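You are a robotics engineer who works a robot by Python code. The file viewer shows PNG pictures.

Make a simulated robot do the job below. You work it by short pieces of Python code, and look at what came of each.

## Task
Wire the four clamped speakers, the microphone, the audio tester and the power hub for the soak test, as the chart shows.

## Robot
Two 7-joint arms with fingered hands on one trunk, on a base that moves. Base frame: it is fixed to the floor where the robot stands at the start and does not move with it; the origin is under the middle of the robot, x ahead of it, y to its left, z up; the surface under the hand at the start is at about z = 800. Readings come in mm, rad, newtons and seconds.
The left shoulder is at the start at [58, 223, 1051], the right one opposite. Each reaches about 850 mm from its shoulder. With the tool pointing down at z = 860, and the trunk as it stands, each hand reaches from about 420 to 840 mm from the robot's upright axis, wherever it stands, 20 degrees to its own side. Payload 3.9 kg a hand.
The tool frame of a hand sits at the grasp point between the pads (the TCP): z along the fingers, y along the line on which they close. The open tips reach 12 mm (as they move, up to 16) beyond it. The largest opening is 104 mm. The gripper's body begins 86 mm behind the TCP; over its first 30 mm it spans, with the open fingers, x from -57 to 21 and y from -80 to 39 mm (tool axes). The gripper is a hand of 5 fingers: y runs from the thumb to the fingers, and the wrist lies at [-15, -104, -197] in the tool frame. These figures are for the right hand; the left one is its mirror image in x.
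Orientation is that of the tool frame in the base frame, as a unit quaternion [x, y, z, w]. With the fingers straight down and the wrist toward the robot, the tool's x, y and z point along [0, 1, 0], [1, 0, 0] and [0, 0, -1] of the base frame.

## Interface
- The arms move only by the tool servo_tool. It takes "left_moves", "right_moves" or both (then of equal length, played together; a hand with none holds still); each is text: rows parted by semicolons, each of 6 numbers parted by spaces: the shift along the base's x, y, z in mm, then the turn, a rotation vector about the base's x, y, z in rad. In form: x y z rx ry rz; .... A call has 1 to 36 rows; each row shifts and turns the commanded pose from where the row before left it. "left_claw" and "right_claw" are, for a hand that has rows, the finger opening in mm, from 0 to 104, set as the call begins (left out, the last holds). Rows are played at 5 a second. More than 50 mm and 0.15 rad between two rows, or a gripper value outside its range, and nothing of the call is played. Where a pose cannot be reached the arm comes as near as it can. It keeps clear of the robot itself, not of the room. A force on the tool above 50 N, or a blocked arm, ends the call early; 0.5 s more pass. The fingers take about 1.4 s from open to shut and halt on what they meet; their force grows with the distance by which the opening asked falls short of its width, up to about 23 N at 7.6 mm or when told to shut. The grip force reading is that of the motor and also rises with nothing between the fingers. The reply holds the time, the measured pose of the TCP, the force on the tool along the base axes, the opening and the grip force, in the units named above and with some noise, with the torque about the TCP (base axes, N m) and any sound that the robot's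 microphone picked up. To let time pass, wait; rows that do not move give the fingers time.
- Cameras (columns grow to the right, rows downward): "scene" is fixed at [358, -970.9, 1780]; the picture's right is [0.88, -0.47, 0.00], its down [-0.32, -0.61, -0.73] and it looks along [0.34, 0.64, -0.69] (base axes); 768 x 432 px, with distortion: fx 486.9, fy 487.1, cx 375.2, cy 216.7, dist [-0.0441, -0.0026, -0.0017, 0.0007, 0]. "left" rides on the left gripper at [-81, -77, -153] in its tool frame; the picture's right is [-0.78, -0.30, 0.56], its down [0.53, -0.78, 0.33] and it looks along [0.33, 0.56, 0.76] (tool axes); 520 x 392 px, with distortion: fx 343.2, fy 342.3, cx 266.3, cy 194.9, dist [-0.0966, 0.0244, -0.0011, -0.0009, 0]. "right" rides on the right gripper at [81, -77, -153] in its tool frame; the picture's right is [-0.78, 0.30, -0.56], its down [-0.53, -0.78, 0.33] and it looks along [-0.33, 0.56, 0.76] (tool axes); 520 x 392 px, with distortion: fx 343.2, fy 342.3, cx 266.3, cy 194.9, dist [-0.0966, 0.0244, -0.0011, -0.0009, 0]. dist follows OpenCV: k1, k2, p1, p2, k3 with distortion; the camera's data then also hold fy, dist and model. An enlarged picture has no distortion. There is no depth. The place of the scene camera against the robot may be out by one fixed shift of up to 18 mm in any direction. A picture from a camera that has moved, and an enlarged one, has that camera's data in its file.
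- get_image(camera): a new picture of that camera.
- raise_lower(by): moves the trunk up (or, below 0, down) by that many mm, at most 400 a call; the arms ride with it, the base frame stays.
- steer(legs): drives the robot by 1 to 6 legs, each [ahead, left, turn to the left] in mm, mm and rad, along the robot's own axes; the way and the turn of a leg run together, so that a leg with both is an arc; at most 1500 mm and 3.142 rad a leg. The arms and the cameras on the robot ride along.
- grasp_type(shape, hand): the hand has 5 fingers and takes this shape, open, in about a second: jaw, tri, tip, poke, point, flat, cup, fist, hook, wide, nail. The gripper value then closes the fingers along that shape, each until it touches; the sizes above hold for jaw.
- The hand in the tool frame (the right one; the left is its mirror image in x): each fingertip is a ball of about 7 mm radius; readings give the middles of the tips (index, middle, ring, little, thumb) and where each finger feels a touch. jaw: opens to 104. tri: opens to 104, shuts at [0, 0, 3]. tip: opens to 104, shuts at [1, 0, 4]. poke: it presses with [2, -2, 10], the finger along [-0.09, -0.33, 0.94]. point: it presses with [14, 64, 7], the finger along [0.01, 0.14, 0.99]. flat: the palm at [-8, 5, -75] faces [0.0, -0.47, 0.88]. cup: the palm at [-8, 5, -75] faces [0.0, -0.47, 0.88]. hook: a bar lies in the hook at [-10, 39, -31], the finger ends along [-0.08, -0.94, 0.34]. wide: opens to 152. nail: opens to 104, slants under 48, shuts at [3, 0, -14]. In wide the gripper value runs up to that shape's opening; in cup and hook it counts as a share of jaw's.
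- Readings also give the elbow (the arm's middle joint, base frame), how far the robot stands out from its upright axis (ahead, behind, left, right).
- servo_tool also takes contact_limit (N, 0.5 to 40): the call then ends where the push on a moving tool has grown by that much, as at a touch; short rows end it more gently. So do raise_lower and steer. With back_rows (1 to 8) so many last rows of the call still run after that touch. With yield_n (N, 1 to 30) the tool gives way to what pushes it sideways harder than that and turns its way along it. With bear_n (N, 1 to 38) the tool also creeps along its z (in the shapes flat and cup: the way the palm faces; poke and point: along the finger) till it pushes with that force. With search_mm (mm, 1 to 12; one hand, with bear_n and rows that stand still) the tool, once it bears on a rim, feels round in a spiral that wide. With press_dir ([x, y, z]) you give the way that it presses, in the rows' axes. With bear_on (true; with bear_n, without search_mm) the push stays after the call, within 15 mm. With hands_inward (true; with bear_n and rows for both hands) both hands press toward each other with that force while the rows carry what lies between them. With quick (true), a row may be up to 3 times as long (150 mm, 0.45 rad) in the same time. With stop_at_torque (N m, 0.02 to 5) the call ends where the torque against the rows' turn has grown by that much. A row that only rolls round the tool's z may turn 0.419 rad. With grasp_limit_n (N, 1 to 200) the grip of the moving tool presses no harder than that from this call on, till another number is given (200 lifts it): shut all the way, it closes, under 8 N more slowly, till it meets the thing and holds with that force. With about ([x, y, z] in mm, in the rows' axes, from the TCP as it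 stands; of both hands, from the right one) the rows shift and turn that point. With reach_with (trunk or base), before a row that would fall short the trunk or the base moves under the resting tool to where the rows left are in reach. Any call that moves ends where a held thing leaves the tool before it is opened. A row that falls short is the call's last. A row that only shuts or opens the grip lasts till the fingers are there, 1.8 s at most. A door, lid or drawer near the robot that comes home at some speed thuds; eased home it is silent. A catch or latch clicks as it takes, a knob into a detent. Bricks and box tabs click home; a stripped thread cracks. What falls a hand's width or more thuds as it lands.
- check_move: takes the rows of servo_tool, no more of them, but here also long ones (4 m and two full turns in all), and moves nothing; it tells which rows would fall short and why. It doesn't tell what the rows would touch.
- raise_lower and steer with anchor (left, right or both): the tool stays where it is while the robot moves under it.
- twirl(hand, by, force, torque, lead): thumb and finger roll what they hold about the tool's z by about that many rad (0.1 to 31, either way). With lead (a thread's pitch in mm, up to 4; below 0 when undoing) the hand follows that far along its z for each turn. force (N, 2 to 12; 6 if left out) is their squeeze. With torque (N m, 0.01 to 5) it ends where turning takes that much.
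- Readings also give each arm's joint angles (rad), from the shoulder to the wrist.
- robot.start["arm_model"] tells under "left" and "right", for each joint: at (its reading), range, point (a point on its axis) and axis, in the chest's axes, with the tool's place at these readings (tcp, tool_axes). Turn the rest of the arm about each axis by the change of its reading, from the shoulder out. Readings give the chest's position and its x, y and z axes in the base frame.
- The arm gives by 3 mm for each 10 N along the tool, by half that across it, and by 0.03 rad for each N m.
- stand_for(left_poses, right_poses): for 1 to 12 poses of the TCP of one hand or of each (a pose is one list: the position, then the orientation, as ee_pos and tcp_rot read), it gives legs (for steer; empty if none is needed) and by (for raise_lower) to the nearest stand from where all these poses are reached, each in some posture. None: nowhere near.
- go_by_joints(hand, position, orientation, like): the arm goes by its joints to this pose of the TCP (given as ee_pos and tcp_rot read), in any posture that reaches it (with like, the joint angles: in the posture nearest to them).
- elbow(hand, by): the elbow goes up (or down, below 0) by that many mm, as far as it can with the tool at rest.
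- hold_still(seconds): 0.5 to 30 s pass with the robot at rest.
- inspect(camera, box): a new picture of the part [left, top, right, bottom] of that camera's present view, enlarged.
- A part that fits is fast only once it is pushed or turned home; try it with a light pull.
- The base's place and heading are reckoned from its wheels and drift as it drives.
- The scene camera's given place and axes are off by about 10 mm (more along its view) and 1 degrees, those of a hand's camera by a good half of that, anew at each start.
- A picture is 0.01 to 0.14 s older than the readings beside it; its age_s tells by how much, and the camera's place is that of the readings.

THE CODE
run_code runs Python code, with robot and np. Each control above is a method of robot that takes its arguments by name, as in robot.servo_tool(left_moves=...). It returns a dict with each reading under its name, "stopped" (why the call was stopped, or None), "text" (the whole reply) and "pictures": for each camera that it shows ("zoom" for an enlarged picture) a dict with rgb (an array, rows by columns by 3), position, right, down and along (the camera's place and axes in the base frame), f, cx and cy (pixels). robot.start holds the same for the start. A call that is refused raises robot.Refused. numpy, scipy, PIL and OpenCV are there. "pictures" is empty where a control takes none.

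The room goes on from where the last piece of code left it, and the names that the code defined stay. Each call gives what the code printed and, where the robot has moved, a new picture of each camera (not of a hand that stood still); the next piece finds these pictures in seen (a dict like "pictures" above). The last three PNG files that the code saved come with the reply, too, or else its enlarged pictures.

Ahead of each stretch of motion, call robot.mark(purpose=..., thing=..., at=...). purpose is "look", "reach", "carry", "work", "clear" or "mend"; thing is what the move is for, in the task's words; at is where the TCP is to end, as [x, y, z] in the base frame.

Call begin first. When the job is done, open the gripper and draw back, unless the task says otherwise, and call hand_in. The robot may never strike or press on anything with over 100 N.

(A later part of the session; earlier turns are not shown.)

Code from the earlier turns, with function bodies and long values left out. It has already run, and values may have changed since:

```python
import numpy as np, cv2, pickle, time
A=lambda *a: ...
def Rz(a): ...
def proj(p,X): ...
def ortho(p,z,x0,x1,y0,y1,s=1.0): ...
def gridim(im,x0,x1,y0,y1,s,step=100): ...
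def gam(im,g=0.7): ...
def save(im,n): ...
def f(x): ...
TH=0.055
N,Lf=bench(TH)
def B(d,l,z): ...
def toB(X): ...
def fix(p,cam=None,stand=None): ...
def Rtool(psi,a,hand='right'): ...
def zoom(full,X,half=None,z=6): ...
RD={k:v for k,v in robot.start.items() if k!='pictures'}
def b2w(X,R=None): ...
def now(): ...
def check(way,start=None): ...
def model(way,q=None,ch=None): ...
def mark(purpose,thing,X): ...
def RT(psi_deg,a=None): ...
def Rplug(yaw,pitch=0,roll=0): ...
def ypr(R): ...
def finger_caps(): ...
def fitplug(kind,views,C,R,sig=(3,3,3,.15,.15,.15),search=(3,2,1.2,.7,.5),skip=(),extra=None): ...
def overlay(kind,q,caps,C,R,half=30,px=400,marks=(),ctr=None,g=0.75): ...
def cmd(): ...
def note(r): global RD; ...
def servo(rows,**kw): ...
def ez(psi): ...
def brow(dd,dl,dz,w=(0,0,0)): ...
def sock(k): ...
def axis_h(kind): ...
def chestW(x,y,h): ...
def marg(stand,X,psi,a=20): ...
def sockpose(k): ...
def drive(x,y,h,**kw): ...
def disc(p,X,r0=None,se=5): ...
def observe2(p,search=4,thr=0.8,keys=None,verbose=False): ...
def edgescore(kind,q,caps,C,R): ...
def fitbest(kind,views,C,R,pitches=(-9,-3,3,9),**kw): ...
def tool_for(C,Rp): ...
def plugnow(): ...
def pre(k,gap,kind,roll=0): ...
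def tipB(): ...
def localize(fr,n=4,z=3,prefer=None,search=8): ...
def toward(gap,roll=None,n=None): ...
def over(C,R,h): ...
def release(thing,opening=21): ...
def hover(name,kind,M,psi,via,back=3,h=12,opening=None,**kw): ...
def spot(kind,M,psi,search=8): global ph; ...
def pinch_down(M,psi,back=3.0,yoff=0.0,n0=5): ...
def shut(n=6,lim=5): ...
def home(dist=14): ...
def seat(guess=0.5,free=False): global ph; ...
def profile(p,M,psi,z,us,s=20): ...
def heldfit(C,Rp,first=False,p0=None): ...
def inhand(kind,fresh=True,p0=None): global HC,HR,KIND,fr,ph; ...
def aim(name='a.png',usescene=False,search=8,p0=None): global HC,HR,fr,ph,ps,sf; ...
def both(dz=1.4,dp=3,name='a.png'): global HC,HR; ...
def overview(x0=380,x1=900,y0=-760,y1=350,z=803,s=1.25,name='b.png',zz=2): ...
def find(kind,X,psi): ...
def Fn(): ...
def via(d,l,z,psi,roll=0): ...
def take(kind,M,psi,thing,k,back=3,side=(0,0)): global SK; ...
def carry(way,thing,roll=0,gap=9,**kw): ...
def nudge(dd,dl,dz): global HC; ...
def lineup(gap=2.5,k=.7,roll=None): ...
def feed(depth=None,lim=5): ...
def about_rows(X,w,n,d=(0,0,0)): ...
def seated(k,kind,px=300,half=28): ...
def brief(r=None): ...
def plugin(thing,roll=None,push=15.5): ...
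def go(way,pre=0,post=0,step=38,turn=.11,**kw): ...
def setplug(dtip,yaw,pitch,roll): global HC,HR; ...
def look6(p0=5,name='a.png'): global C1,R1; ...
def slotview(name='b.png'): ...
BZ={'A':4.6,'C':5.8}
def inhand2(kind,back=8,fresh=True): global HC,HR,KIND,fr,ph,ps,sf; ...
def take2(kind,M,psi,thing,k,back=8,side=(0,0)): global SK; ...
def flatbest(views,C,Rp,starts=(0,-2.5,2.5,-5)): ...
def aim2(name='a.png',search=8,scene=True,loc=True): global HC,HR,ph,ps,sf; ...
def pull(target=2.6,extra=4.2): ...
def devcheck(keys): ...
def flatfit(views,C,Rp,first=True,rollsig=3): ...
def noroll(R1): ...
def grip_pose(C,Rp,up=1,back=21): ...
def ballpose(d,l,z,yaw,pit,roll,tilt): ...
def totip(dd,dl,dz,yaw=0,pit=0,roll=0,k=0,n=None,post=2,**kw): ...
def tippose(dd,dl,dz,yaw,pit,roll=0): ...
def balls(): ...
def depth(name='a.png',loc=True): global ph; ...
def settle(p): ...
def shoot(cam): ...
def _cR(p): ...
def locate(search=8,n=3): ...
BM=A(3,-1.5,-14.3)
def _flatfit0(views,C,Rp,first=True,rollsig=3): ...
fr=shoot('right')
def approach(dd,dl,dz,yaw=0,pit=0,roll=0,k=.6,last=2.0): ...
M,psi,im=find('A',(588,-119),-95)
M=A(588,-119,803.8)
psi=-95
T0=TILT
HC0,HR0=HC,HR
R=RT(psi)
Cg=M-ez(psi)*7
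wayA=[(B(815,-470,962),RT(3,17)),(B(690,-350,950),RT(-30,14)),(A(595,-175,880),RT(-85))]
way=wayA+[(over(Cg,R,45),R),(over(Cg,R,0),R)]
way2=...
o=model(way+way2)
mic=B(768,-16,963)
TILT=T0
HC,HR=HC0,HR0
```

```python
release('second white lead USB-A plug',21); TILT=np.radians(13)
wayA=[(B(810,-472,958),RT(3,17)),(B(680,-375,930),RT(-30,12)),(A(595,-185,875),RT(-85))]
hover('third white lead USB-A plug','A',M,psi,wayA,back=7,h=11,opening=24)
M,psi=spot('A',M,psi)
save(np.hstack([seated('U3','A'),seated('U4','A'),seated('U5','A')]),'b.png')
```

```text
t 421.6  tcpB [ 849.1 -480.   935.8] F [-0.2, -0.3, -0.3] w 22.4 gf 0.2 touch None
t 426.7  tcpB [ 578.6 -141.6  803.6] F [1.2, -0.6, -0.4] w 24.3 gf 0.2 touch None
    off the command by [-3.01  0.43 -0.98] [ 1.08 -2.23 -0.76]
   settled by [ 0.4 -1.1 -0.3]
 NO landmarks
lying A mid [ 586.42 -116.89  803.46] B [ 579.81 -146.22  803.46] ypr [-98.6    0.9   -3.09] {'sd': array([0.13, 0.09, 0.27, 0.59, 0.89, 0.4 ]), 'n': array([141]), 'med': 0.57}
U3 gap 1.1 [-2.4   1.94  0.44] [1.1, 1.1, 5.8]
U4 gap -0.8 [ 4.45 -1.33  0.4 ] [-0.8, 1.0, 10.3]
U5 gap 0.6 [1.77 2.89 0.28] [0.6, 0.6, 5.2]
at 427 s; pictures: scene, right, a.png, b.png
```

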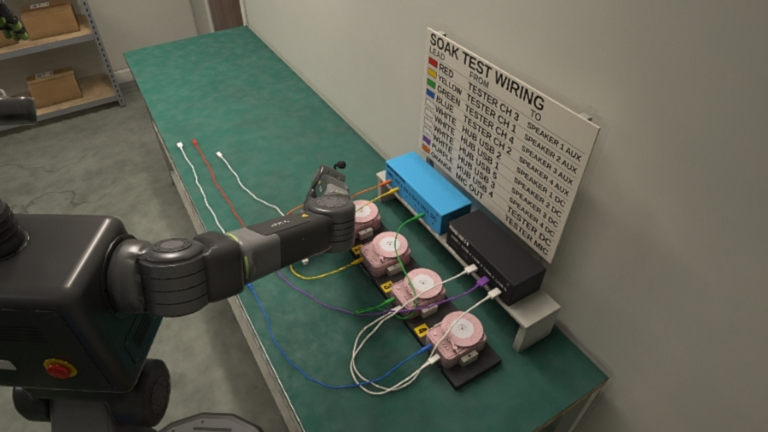

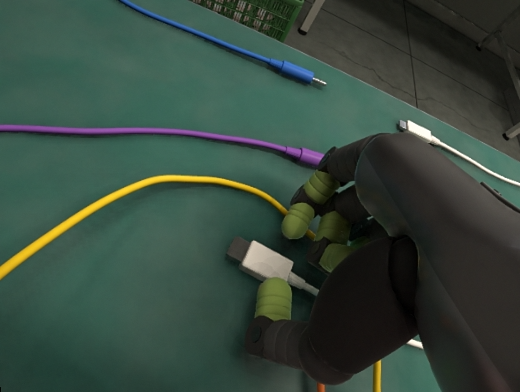

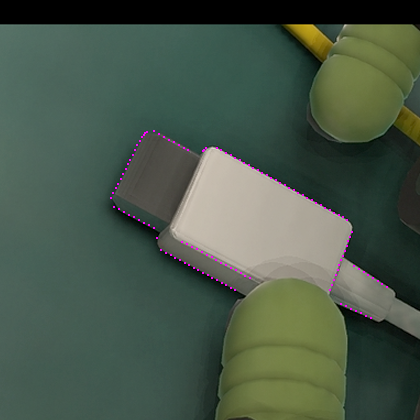

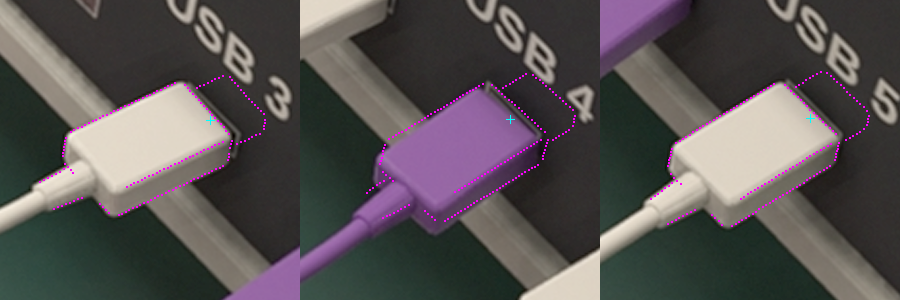

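```python
pinch_down(M,psi+1,7,n0=4); r=shut(7); SK='U1'
assert r['right_finger_force']>3 and r.get('right_touch'),'no hold'
mark('carry','third white lead USB-A plug',sock(SK)-N*40)
r=servo([brow(0,0,5),brow(-1,-3,7),brow(-1.5,-8,7),brow(-1.5,-9,4)],right_claw=0,grasp_limit_n=9)
BZ['A']=4.2; save(inhand2('A',7),'b.png')
```

```text
t 428.5  tcpB [ 582.  -139.3  793.2] F [0.48, -0.72, 2.58] w 24.6 gf 0.0 touch {0: [0.2, 17.8, -7.6], 4: [-2.3, -21.6, -8.7]}
    pinch off target [-0.89 -1.39  0.18]
t 430.3  tcpB [ 581.8 -139.3  792.7] F [-1.03, 0.15, 2.83] w 12.0 gf 5.3 touch {0: [2.0, 8.5, -11.6], 4: [2.6, -7.2, -15.9]}
    [3.2, 12.8, -14.3] [3.5, -13.7, -15.4]
t 431.6  tcpB [ 576.6 -158.6  815.7] F [0.0, 0.4, 0.5] w 11.2 gf 4.2 touch {0: [3.0, 7.3, -11.3], 4: [2.0, -8.1, -14.9]}
    off the command by [-1.85  0.81  1.7 ] [0. 0. 0.]
   settled by [ 0.5 -0.  -2.5]
in hand [21.14  0.03 -4.05] [0.06 2.91 1.45] balls [-19.87   2.08   4.4 ] [127] 0.46
at 432 s; pictures: scene, right, b.png
```

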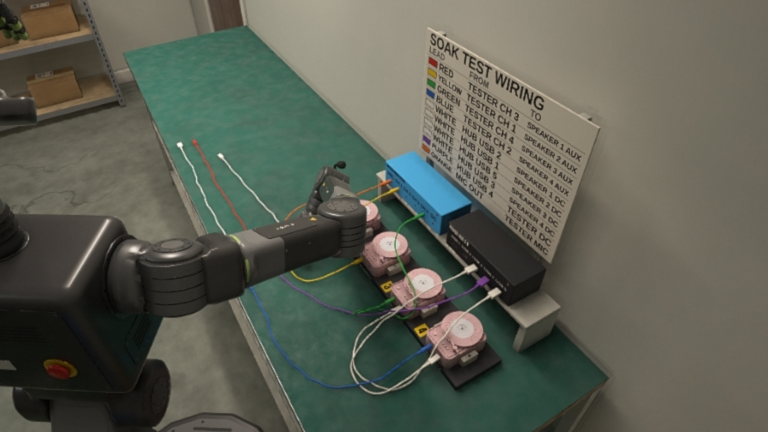

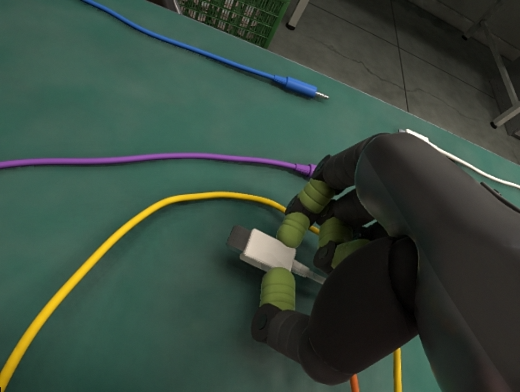

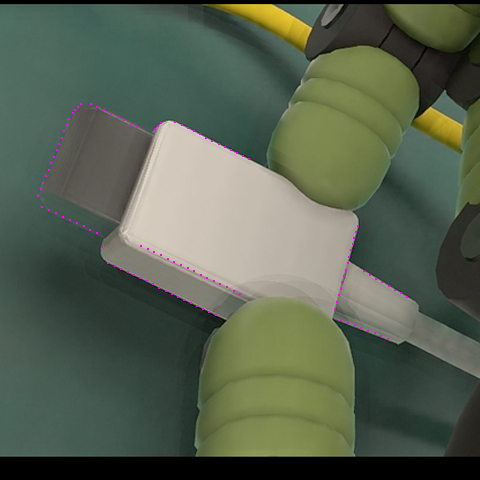

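```python
def viaW(x,y,z,psi): return tool_for(A(x,y,z),Rplug(np.radians(psi)))
way=[viaW(578,-260,848,-92),viaW(568,-420,868,-91),viaW(556,-590,868,-90)]
mark('carry','third white lead USB-A plug',way[-1][0]); r=go(way,step=30,post=0)
overview(380,900,-450,250,s=1.5,name='c.png',zz=2.5)
```

```text
t 435.8  tcpB [ 522.6 -595.1  859.3] F [0.0, 0.0, 0.2] w 11.2 gf 4.3 touch {0: [2.1, 6.7, -12.5], 4: [1.8, -9.0, -14.7]}
    off the command by [-3.94  1.93 -1.01] [-5.28  1.86  5.96]
at 436 s; pictures: scene, right, c.png
```

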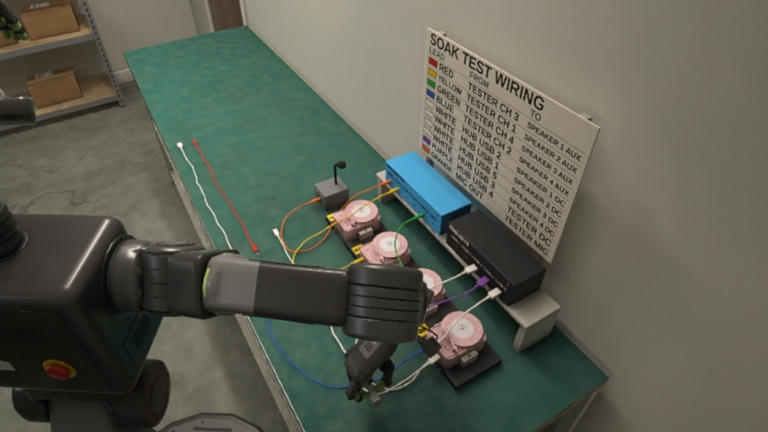

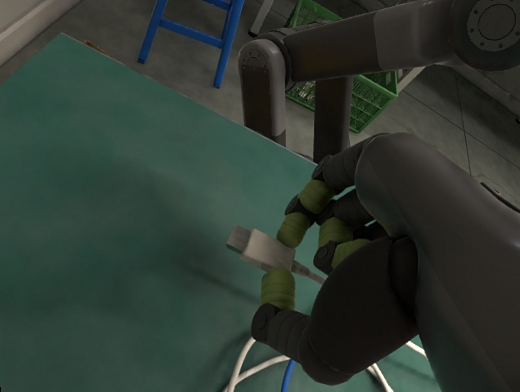

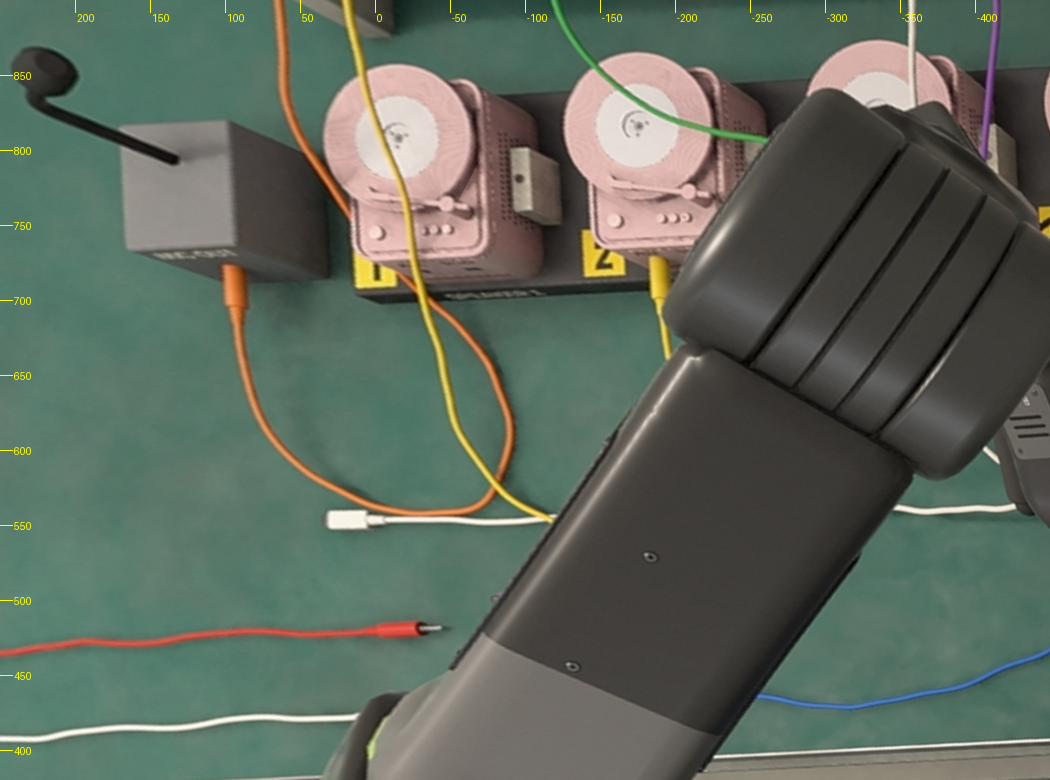

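```python
way=[viaW(625,-632,893,-80),viaW(700,-720,917,-70)]
print(check(way+[via(665,-660,940,-25),via(700,-480,950,0),via(780,-401,938,3),pre('U1',28,'A'),pre('U1',-22,'A')],cmd()).split('\nright fingertips')[0][:250])
r=go(way,step=20,post=0)
overview(380,900,-450,250,s=1.5,name='c.png',zz=2.5)
```

```text
every row is in reach
t 438.2  tcpB [ 653.5 -734.7  908.3] F [0.2, -0.5, -0.6] w 11.2 gf 3.4 touch {0: [3.5, 7.5, -11.6], 4: [1.1, -8.4, -14.7]}
    off the command by [-3.42  0.31 -1.01] [-2.3   1.95 -2.27]
at 438 s; pictures: scene, right, c.png
```

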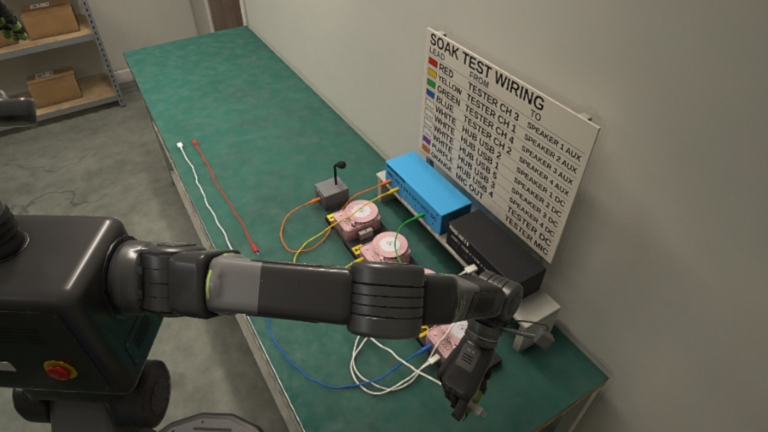

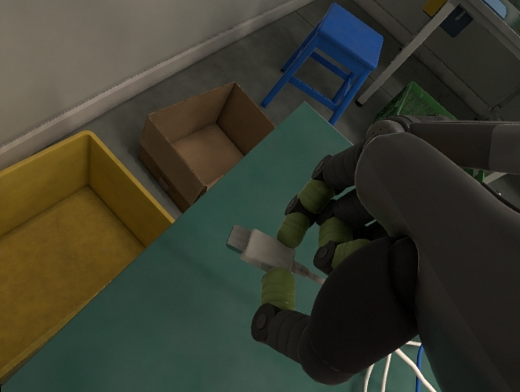

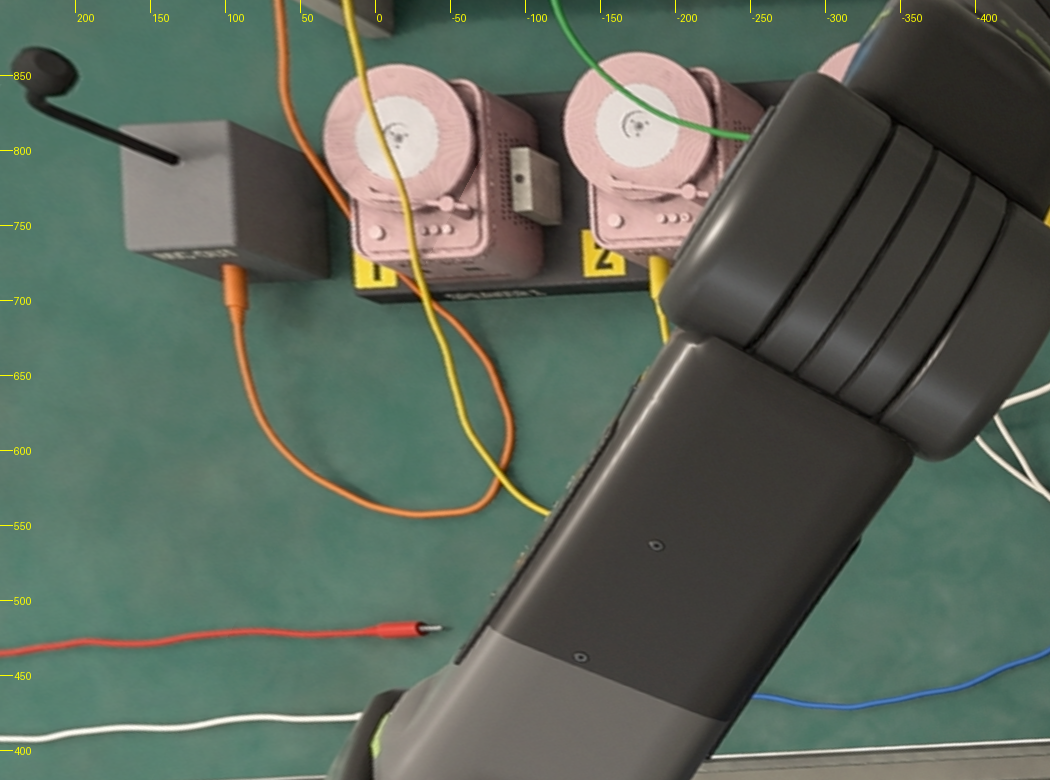

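```python
way=[via(668,-660,940,-25),via(700,-480,952,0),via(775,-405,940,3),tool_for(sock(SK)-N*(24+9.5+16),Rplug(TH)),pre(SK,24,'A')]
mark('carry','third white lead USB-A plug',pre(SK,3,'A')[0]); r=go(way,step=32,turn=.1,post=1)
if not r['stopped']: aim2(scene=False); slotview()
overview(380,900,-550,150,s=1.5,name='c.png',zz=2.5); print(RD['right_joint angles'])
```

```text
t 443.5  tcpB [ 815.2 -399.8  919.6] F [-0.3, -0.6, -1.2] w 10.3 gf 4.0 touch {0: [3.7, 7.0, -12.6], 4: [2.2, -8.8, -13.6]}
    off the command by [-3.71  0.73  0.63] [-3.84 -1.65  4.94]
   settled by [-0.1 -1.5 -0.2]
 landmarks ['dsc4'] (0.09, []) ex [-0.3  0.   0.1 -0.1 -0.8 -0.1] st [-7.52  1.05 19.15]
 1 cam: tip [-26.4   -0.36   2.95] ypr [ 0.04  0.49 -4.02] balls [-20.38   1.51   4.5 ] [126] 0.36
 in hand [22.32  0.29 -6.47] [-0.28  3.2  -2.24] cmd-meas [ 3.42  0.52 -0.23]
[0.946, 1.288, -1.066, 1.325, -2.211, 1.906, -0.559]
at 444 s; pictures: scene, right, a.png, b.png, c.png
```

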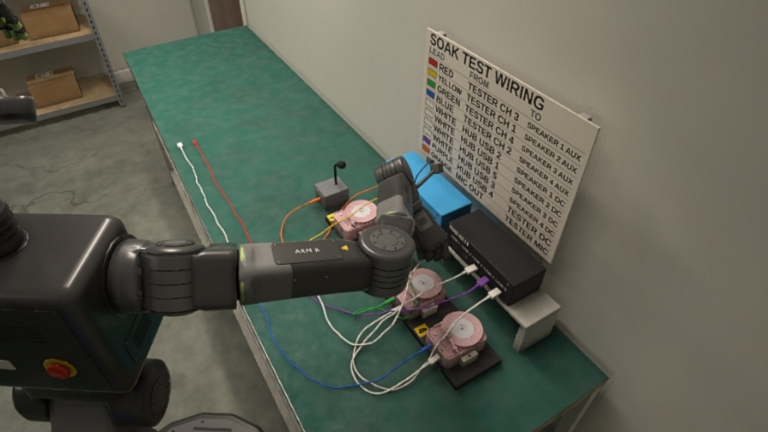

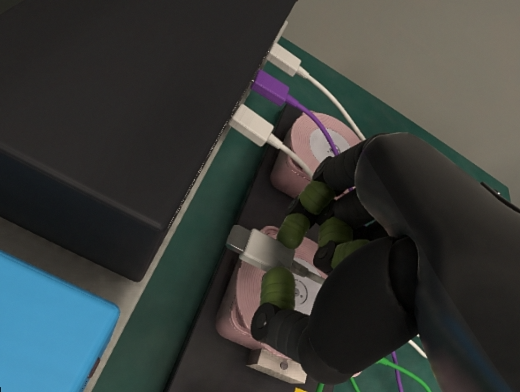

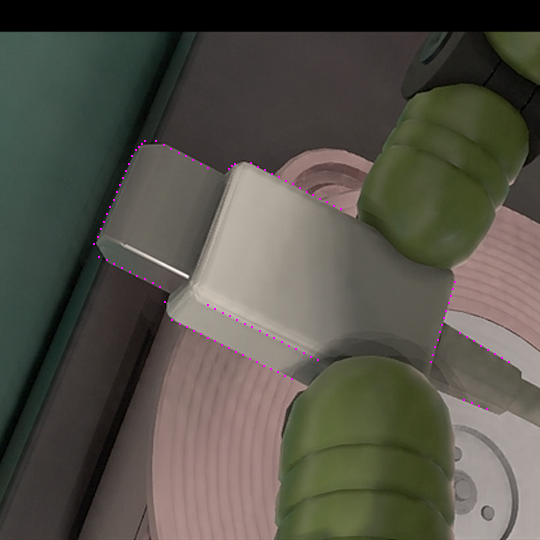

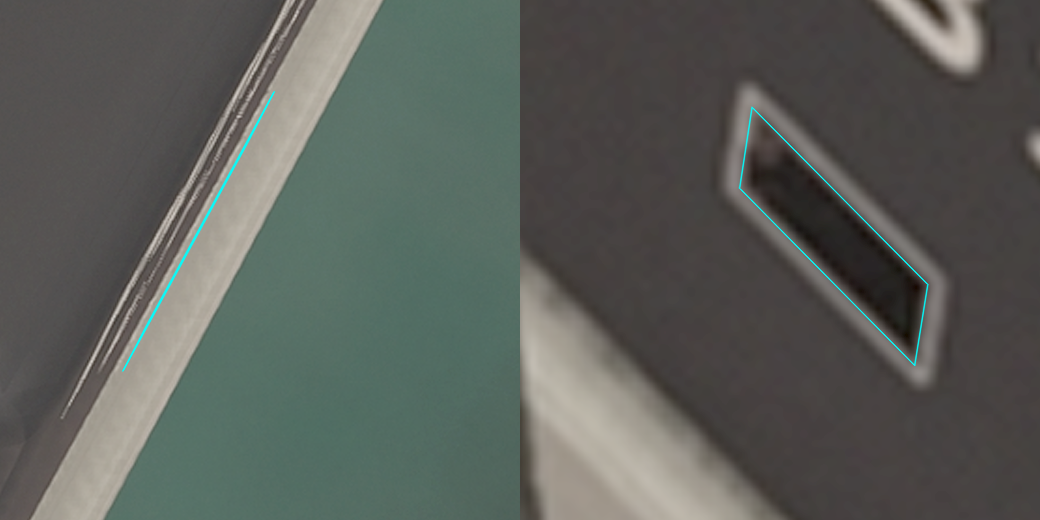

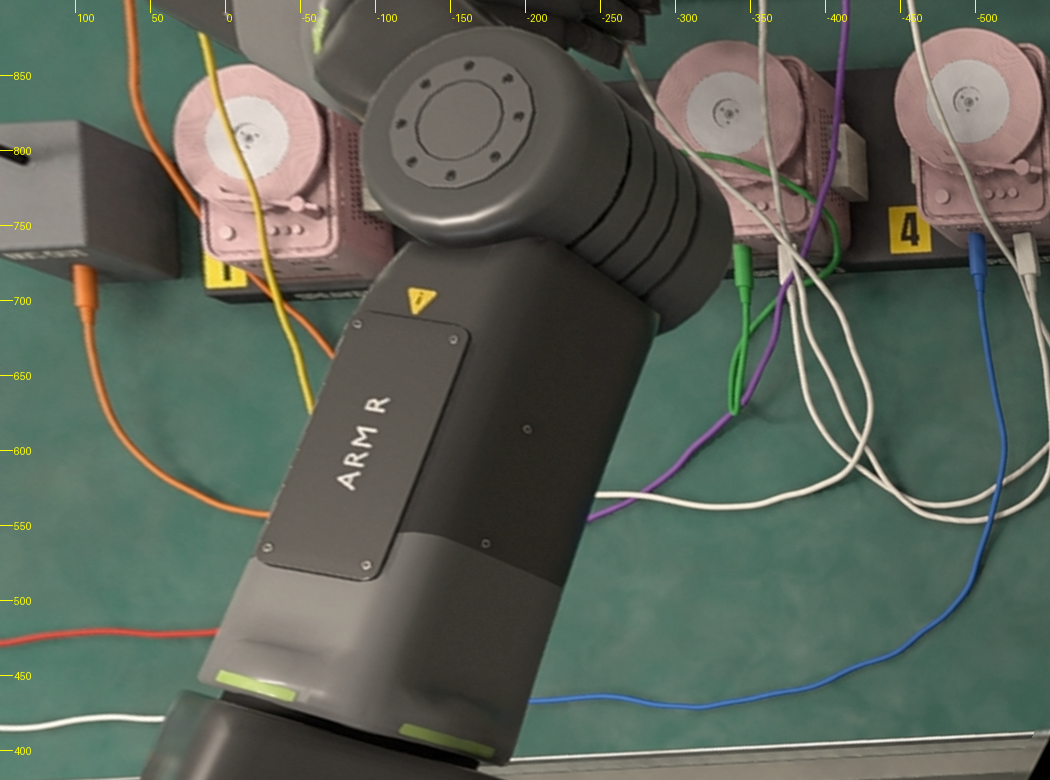

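```python
src='''
def rimview(keys,name='b.png'):
    """the hand picture unrolled on the level plane through the sockets: columns run to the right along the face, rows away from it"""
    out=[]
    for k in keys:
        q=fix(zoom(fr,sock(k),z=6)); ls=np.arange(14,-14,-.04); ds=np.arange(3.5,-3.5,-.025)
        X=sock(k)+ds[:,None,None]*N+ls[None,:,None]*Lf; u=proj(q,X.reshape(-1,3)).reshape(len(ds),len(ls),2).astype(np.float32)
        im=np.ascontiguousarray(gam(cv2.remap(q['rgb'],u[...,0],u[...,1],cv2.INTER_CUBIC),.7))
        for l in range(-12,13,1): x=int((14-l)/.04); cv2.line(im,(x,0),(x,16 if l%5==0 else 7),(0,255,255),1)
        for l in (-7.5,7.5): x=int((14-l)/.04); cv2.line(im,(x,0),(x,60),(255,255,0),1); cv2.line(im,(x,220),(x,280),(255,255,0),1)
        cv2.line(im,(0,140),(20,140),(255,255,0),1); out.append(im)
    save(np.vstack(out),name)
'''
open('lib11.py','a').write(src); exec(src); rimview(['U1','U2'])
```

```text
at 444 s; pictures: b.png
```

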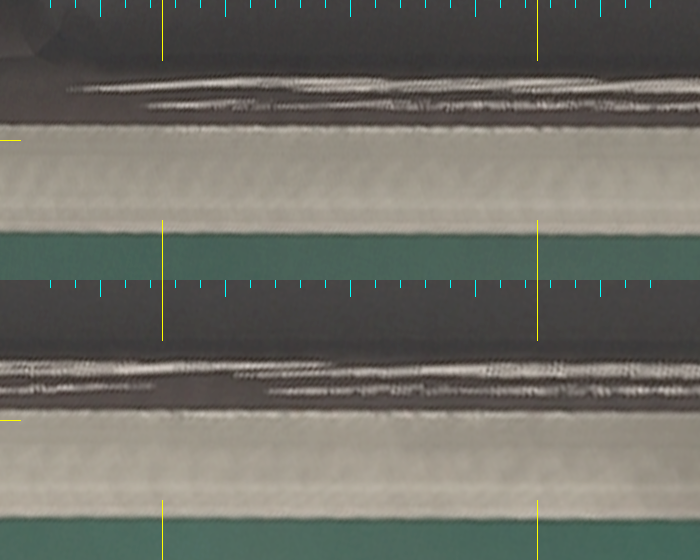

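```python
mark('work','third white lead USB-A plug into hub USB 1',pre(SK,-9.5,'A')[0])
approach(-3.5,-.6,-.3,0,0,0,k=.1,last=3); fr=shoot('right'); aim2(scene=False,loc=False); print(RD['right_joint angles'])
```

```text
t 445.1  tcpB [ 840.5 -399.   916.2] F [-0.8, 0.2, 0.0] w 10.3 gf 3.8 touch {0: [2.5, 7.5, -13.5], 4: [2.2, -8.7, -13.9]}
   settled by [-1.6 -0.4 -0.7]
 1 cam: tip [-3.2   0.27 -1.55] ypr [-0.42 -1.04 -0.17] balls [-20.5    1.47   4.45] [90] 0.25
 in hand [22.27  0.43 -6.11] [-0.78  2.07 -2.38] cmd-meas [ 2.76 -0.59  0.55]
[0.963, 1.269, -1.049, 1.208, -2.204, 1.822, -0.639]
at 445 s; pictures: scene, right, a.png
```

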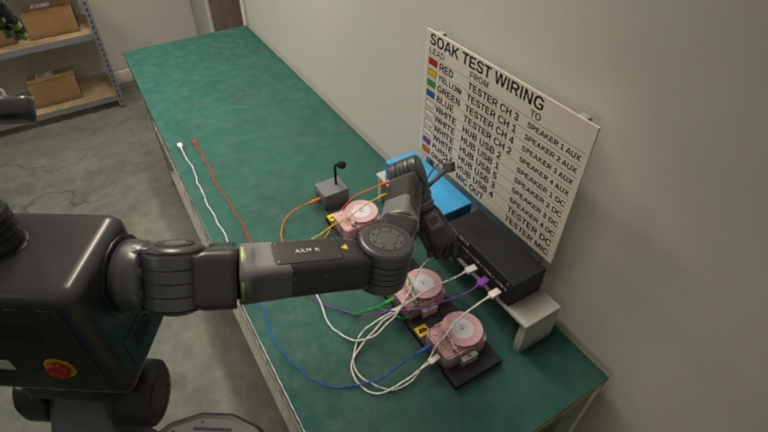

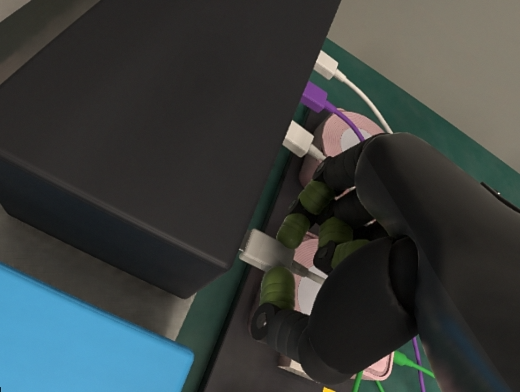

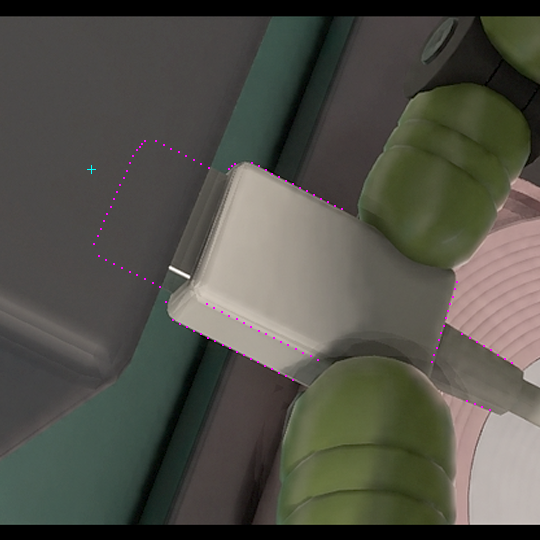

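```python
r=servo([brow(1.4,-.4,.4),brow(1.4,-.35,.3)]+[brow(2,0,0)]*5,contact_limit=4); fr=shoot('right'); print(tipB()); t=tipB(); aim2(scene=False,loc=False)
if t[0]>2 and tipB()[0]>1.5:
    d=9.5-tipB()[0]+7; r=servo([brow(2,.2,0)]+[brow((d-2)/4,.2,0)]*4+[np.zeros(6)]*2,right_claw=0,grasp_limit_n=200); depth('b.png')
```

```text
t 446.8 STOP stopped in row 6 (right hand): the force tcpB [ 845.2 -400.5  917.4] F [-0.9, 0.5, 0.6] w 10.8 gf 7.3 touch {0: [1.2, 7.5, -11.0], 4: [0.8, -8.8, -12.6]}
   settled by [ 1.3 -0.1 -1.3]
[ 4.46 -0.86 -0.79]
 1 cam: tip [ 3.2  -0.63 -1.32] ypr [-0.59 -2.6  -0.54] balls [-19.39   1.15   4.1 ] [68] 0.22
 in hand [21.    0.18 -6.1 ] [-0.99  0.29 -2.63] cmd-meas [-1.31  0.03  1.29]
t 448.6  tcpB [ 854.3 -400.3  917.9] F [-13.95, -2.7, -0.08] w 10.1 gf 23.1 touch {0: [-0.8, 7.5, -8.0], 4: [-2.3, -8.7, -12.1]}
    off the command by [-4.26 -0.91  0.5 ] [-5.84  1.93 -2.47]
   settled by [-0.4  0.5 -1.5]
 NO landmarks
 front [-5.3  0.4 -0.3] ypr [1.1 0.7 0.5] balls [-18.1   1.7   4.3] [(2.0, -5.3), (2.0, -5.3), (2.0, -5.2), (1.0, -1.3)]
at 449 s; pictures: scene, right, a.png, b.png
```

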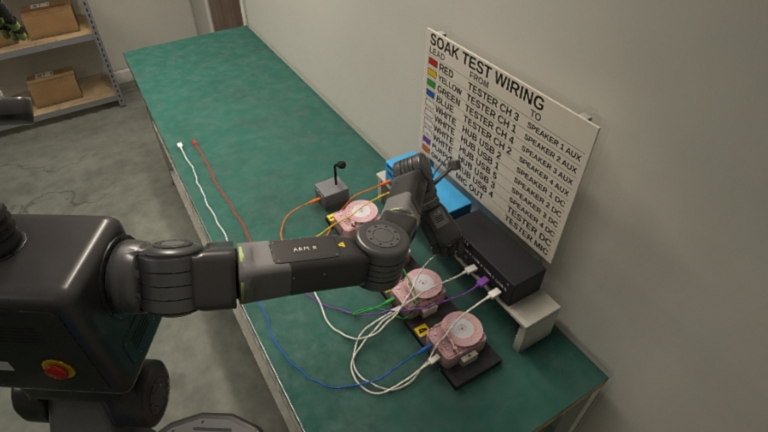

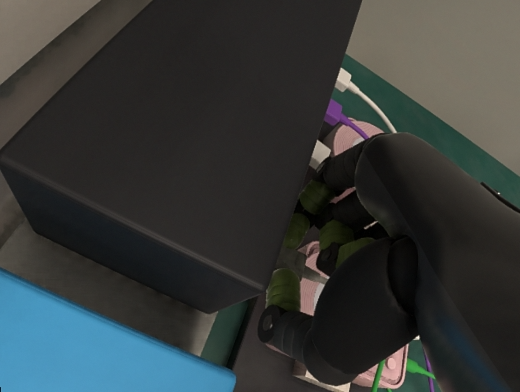

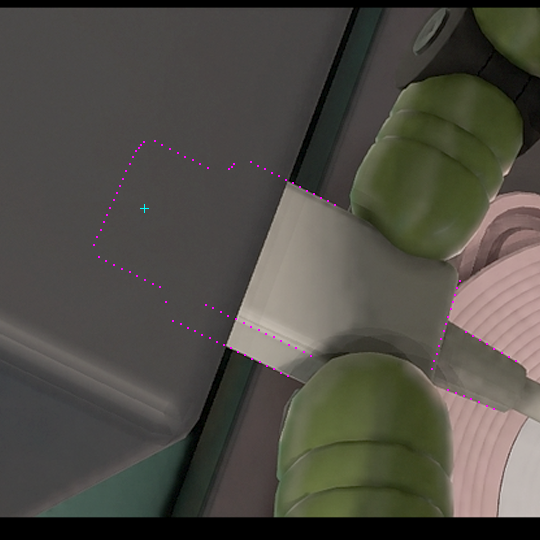

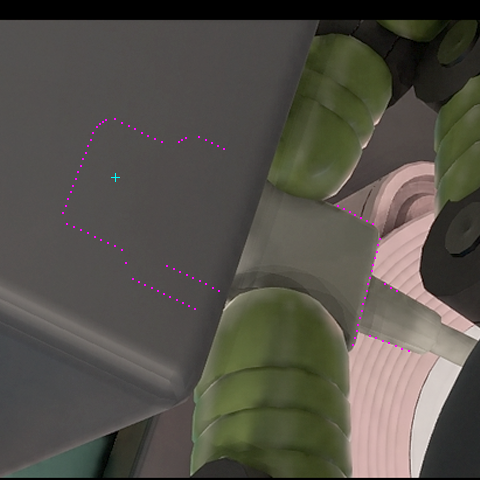

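```python
caps=finger_caps(); sf=shoot('scene'); ims=[]
for k in ('U5','U4'):
    qs=fix(zoom(sf,sock(k)-N*13)); Cs,Rs,inf=fitplug('A',[(qs,caps)],sock(k)-N*.7,Rplug(TH),sig=(2,.25,.25,.02,.1,.1),skip=[(0,'tip'),(0,'pin')],search=(3,2,1.2,.8,.6))
    qh=fix(zoom(fr,sock(k)-N*26,z=6)); Ch,Rh,inf=fitplug('A',[(qh,caps)],Cs,Rs,sig=(3,3,.2,.02,.02,.02),skip=[(0,'tip'),(0,'pin')],search=(3,2,1.2,.8,.6))
    print(k,'scene',toB(Cs)-toB(sock(k)),ypr(Rz(-TH)@Rs),'hand',toB(Ch)-toB(sock(k)))
    ims+= [overlay('A',qs,[],Cs,Rs,28,330,[sock(k)],ctr=sock(k)-N*14,g=.7),overlay('A',qh,caps,Ch,Rh,28,330,[sock(k)],ctr=sock(k)-N*24,g=.7)]
save(np.hstack(ims),'a.png')
save(gam(zoom(sf,sock('U1')-N*20,z=6)['rgb'],.6),'b.png')
```

```text
U5 scene [-0.54 -0.22 -0.11] [1.51 3.27 0.57] hand [-1.2   1.73 -0.16]
U4 scene [-0.96 -0.31 -0.19] [ 5.11  4.74 -0.45] hand [-1.53  1.49 -0.29]
at 449 s; pictures: a.png, b.png
```

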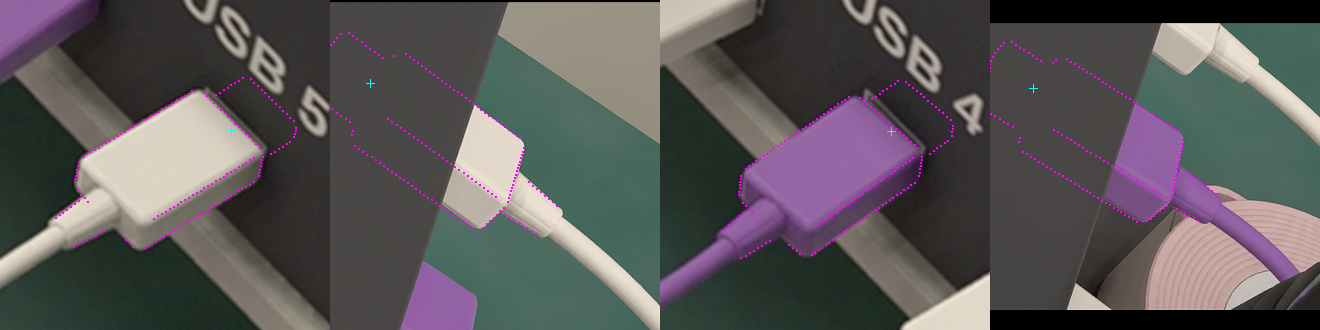

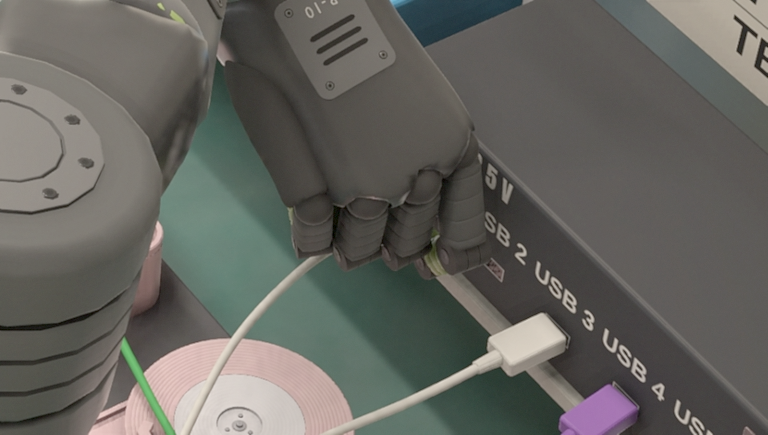

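```python
r=servo([brow(0,-1.2,0),brow(5,0,0),np.zeros(6),np.zeros(6)]); print(r['right_force']); depth('b.png')
```

```text
t 449.7  tcpB [ 859.6 -400.3  917. ] F [-11.94, -1.1, 0.63] w 9.5 gf 23.3 touch {0: [-0.4, 6.9, -8.0], 4: [-2.1, -9.1, -10.9]}
    off the command by [-4.    0.33 -0.4 ] [-1.96 -2.03 -0.22]
[-10.4, -0.9, 1.1]
   settled by [ 1.2 -1.3 -1.8]
 NO landmarks
 front [-2.8 -0.5 -0.1] ypr [ 3.   5.  -1.7] balls [-11.2  -0.1   3.1] [(2.2, -2.8), (2.2, -2.9), (2.1, -4.5), (1.0, 2.3)]
at 450 s; pictures: scene, right, b.png
```

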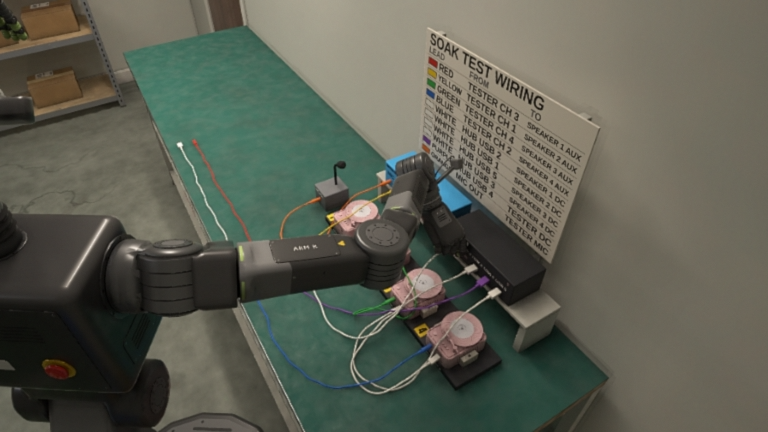

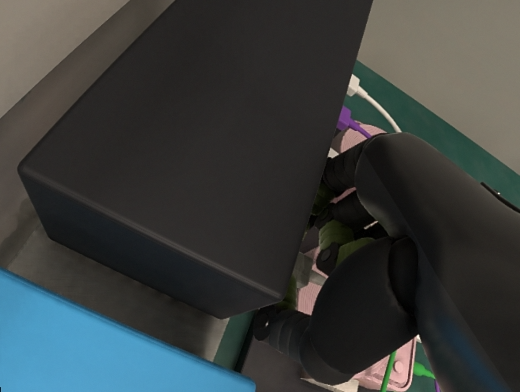

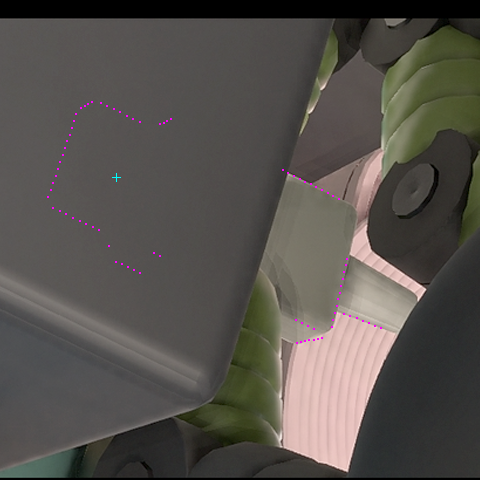

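```python
src='''
def refdepth(refs=('U4','U5')):
    """camera error (d,l) of the present hand picture, from seated neighbours"""
    caps=finger_caps(); sf=shoot('scene'); e=[]
    for k in refs:
        qs=fix(zoom(sf,sock(k)-N*13)); Cs,Rs,inf=fitplug('A',[(qs,caps)],sock(k)-N*.7,Rplug(TH),sig=(2,.25,.25,.02,.1,.1),skip=[(0,'tip'),(0,'pin')],search=(3,2,1.2,.8,.6))
        qh=fix(zoom(fr,sock(k)-N*26,z=6)); Ch,Rh,inf=fitplug('A',[(qh,caps)],Cs,Rs,sig=(3,3,.2,.02,.02,.02),skip=[(0,'tip'),(0,'pin')],search=(3,2,1.2,.8,.6))
        e.append(toB(Ch-Cs)[:2].round(1))
    print(' hand minus scene',e)
'''
open('lib11.py','a').write(src); exec(src)
mark('mend','third white lead USB-A plug into hub USB 1',now()[0]-N*25)
r=servo([brow(-3,0,.5),brow(-2.8,0,.3),np.zeros(6),np.zeros(6),np.zeros(6)]); depth('b.png'); refdepth()
```

```text
t 451.1  tcpB [ 859.5 -399.3  916.8] F [1.98, 1.82, 0.94] w 9.3 gf 23.2 touch {0: [0.6, 7.5, -11.0], 4: [3.2, -8.6, -11.6]}
    off the command by [ 1.7   1.41 -1.4 ] [-2.17 -0.08  1.82]
   settled by [-0.7 -1.1 -1.7]
 NO landmarks
 front [-2.4  0.2 -0.2] ypr [-1.9  3.5 -1.9] balls [-13.2   0.9   3.1] [(2.7, -2.4), (2.6, -2.4), (2.6, -2.3), (2.4, -5.6)]
 hand minus scene [array([0.2, 1.5]), array([0.1, 1.9])]
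at 451 s; pictures: scene, b.png
```

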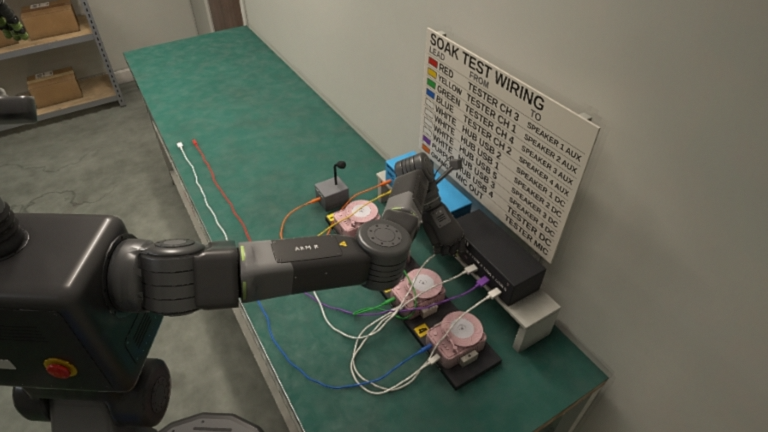

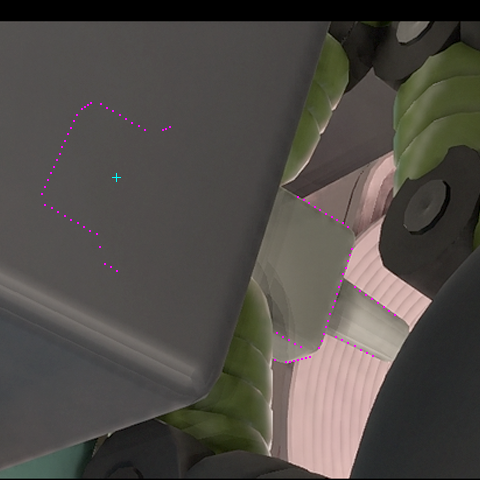

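```python
b=balls(); e=toB(cmd()[0]-now()[0]); d=A(-36.3,.3,2.5)-b-.5*e; print(d)
r=servo([brow(.5,0,0),np.zeros(6),brow(d[0]/2-.5,d[1],d[2]),brow(d[0]/2,0,0)],right_claw=18)
r=servo(np.zeros((5,6)),right_claw=0,grasp_limit_n=10); print(r['right_fingertips'][0],r['right_fingertips'][4]); depth('b.png'); refdepth()
```

```text
[-22.59  -0.48  -2.12]
t 453.1  tcpB [ 835.  -403.4  914.4] F [0.7, -0.2, 0.5] w 17.7 gf 0.0 touch None
    off the command by [-0.04 -2.2  -1.68] [0. 0. 0.]
t 455.4  tcpB [ 834.9 -403.3  914.1] F [-0.59, -0.41, 0.09] w 0.2 gf 5.0 touch {0: [3.4, 0.4, -10.4], 4: [3.9, -4.7, -10.6]}
    heard: snap
    off the command by [-0.24 -2.1  -1.98] [ 2.34  0.12 -3.81]
[4.6, 3.6, -12.5] [1.6, -9.7, -15.4]
 NO landmarks
 front [-0.5 -0.8 -0.1] ypr [ 0.5  5.7 -3.9] balls [-36.8  -1.8   1.5] [(3.5, -0.5), (3.5, -0.5), (3.3, -7.7), (3.3, -4.3)]
 hand minus scene [array([ 0.2, -0. ]), array([ 0., -0.])]
at 456 s; pictures: scene, right, b.png
```

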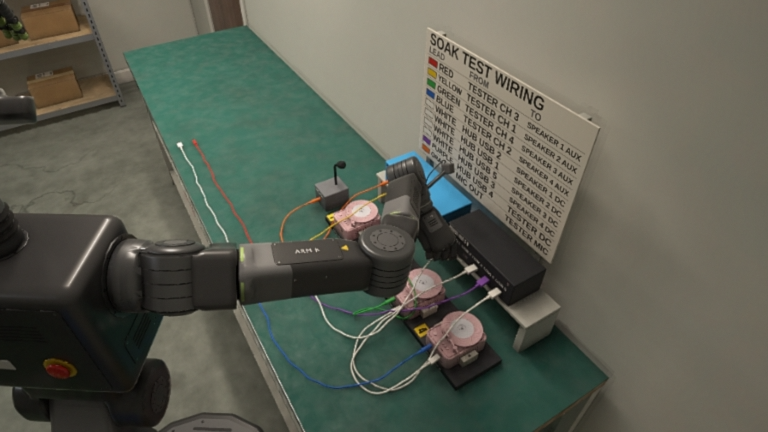

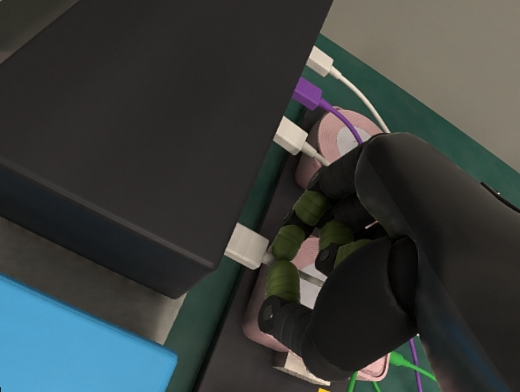

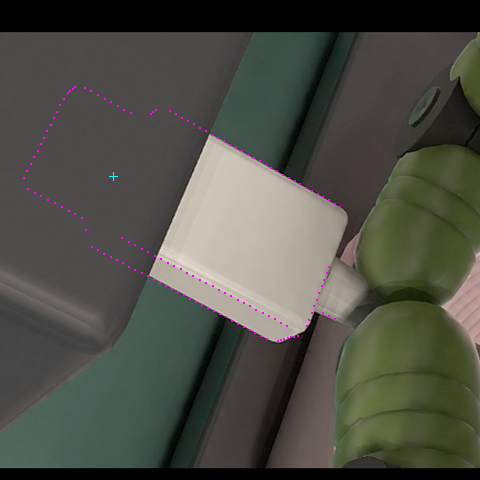

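```python
mark('work','third white lead USB-A plug into hub USB 1',now()[0]-N*2)
r=servo([brow(-1,.8,1),brow(-1.5,0,0),np.zeros(6),np.zeros(6),np.zeros(6)]); print('pull',-Fn()); depth('b.png')
```

```text
t 456.7  tcpB [ 832.6 -399.5  917.1] F [1.74, -0.64, 0.17] w 0.2 gf 4.5 touch {0: [5.9, 0.0, -8.8], 4: [5.5, -5.2, -10.4]}
pull 1.7192391676372811
   settled by [ 1.7 -1.4 -3. ]
 landmarks ['dsc4'] (0.09, []) ex [ 0.1 -0.3 -0.1  0.7  0.2 -0.2] st [-7.47  0.97 19.09]
 front [ 0.1 -0.2 -0.2] ypr [-1.5  4.2 -4.3] balls [-37.5  -0.    2.3] [(3.7, 0.1), (3.7, 0.1), (3.6, -4.2), (3.6, -6.1)]
at 457 s; pictures: scene, b.png
```

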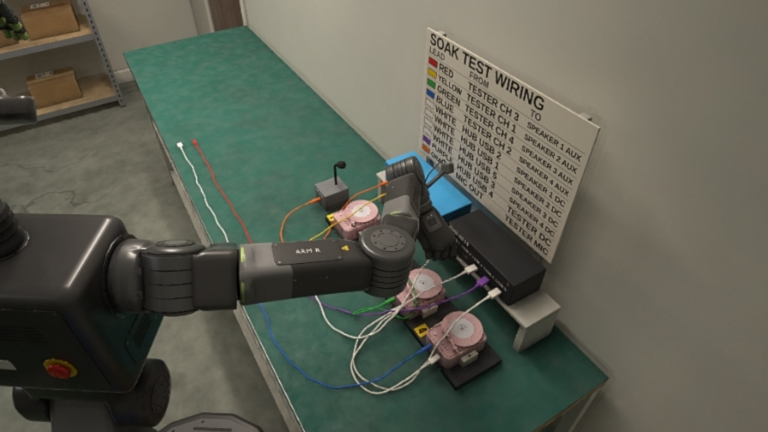

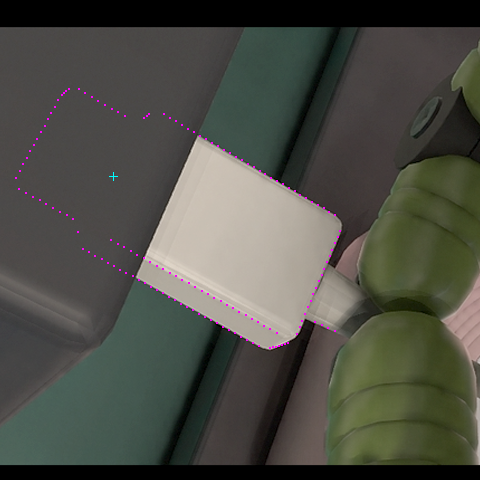

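```python
release('third white lead USB-A plug',18); TILT=np.radians(6)
M=A(570,-140,803.3); psi=97; R=RT(psi); Cg=M-ez(psi)*8
way=[(B(790,-390,955),RT(8,12)),(B(680,-290,930),RT(45,8)),(over(Cg,R,50),R)]
print(check(way+[(over(Cg,R,0),R)],cmd()).split('\nright fingertips')[0][:200])
mark('reach','third white lead USB-C plug',over(Cg,R,0)); go(way,post=1,right_claw=21)
locate(n=3); im=ortho(fix(fr),803,460,700,-280,-40,3); gridim(gam(im,.7),460,700,-280,-40,3,20).save('c.png'); print(RD['right_joint angles'])
```

```text
t 458.0  tcpB [ 831.3 -397.9  932.8] F [0.3, 0.7, 0.2] w 18.5 gf 0.1 touch None
    off the command by [ 1.08  2.65 -2.28] [ 2.31  2.11 -3.77]
every row is in reach
t 462.2  tcpB [ 565.8 -177.3  841. ] F [0.1, 0.9, 0.0] w 22.1 gf 0.1 touch None
    off the command by [ 2.39  0.29 -2.6 ] [-5.59  0.25 -5.32]
   settled by [-2.1 -1.   0.2]
 landmarks ['dsc2', 'f11', 'l1', 'l2', 'oA1', 'oD1', 's1D', 'sp2'] (0.3, []) ex [ 0.1 -0.1  0.   1.4 -0.2 -2.3] st [-8.   -0.14 20.78]
[0.819, 1.096, -1.314, 2.131, -2.716, 1.587, -1.079]
at 462 s; pictures: scene, right, c.png
```

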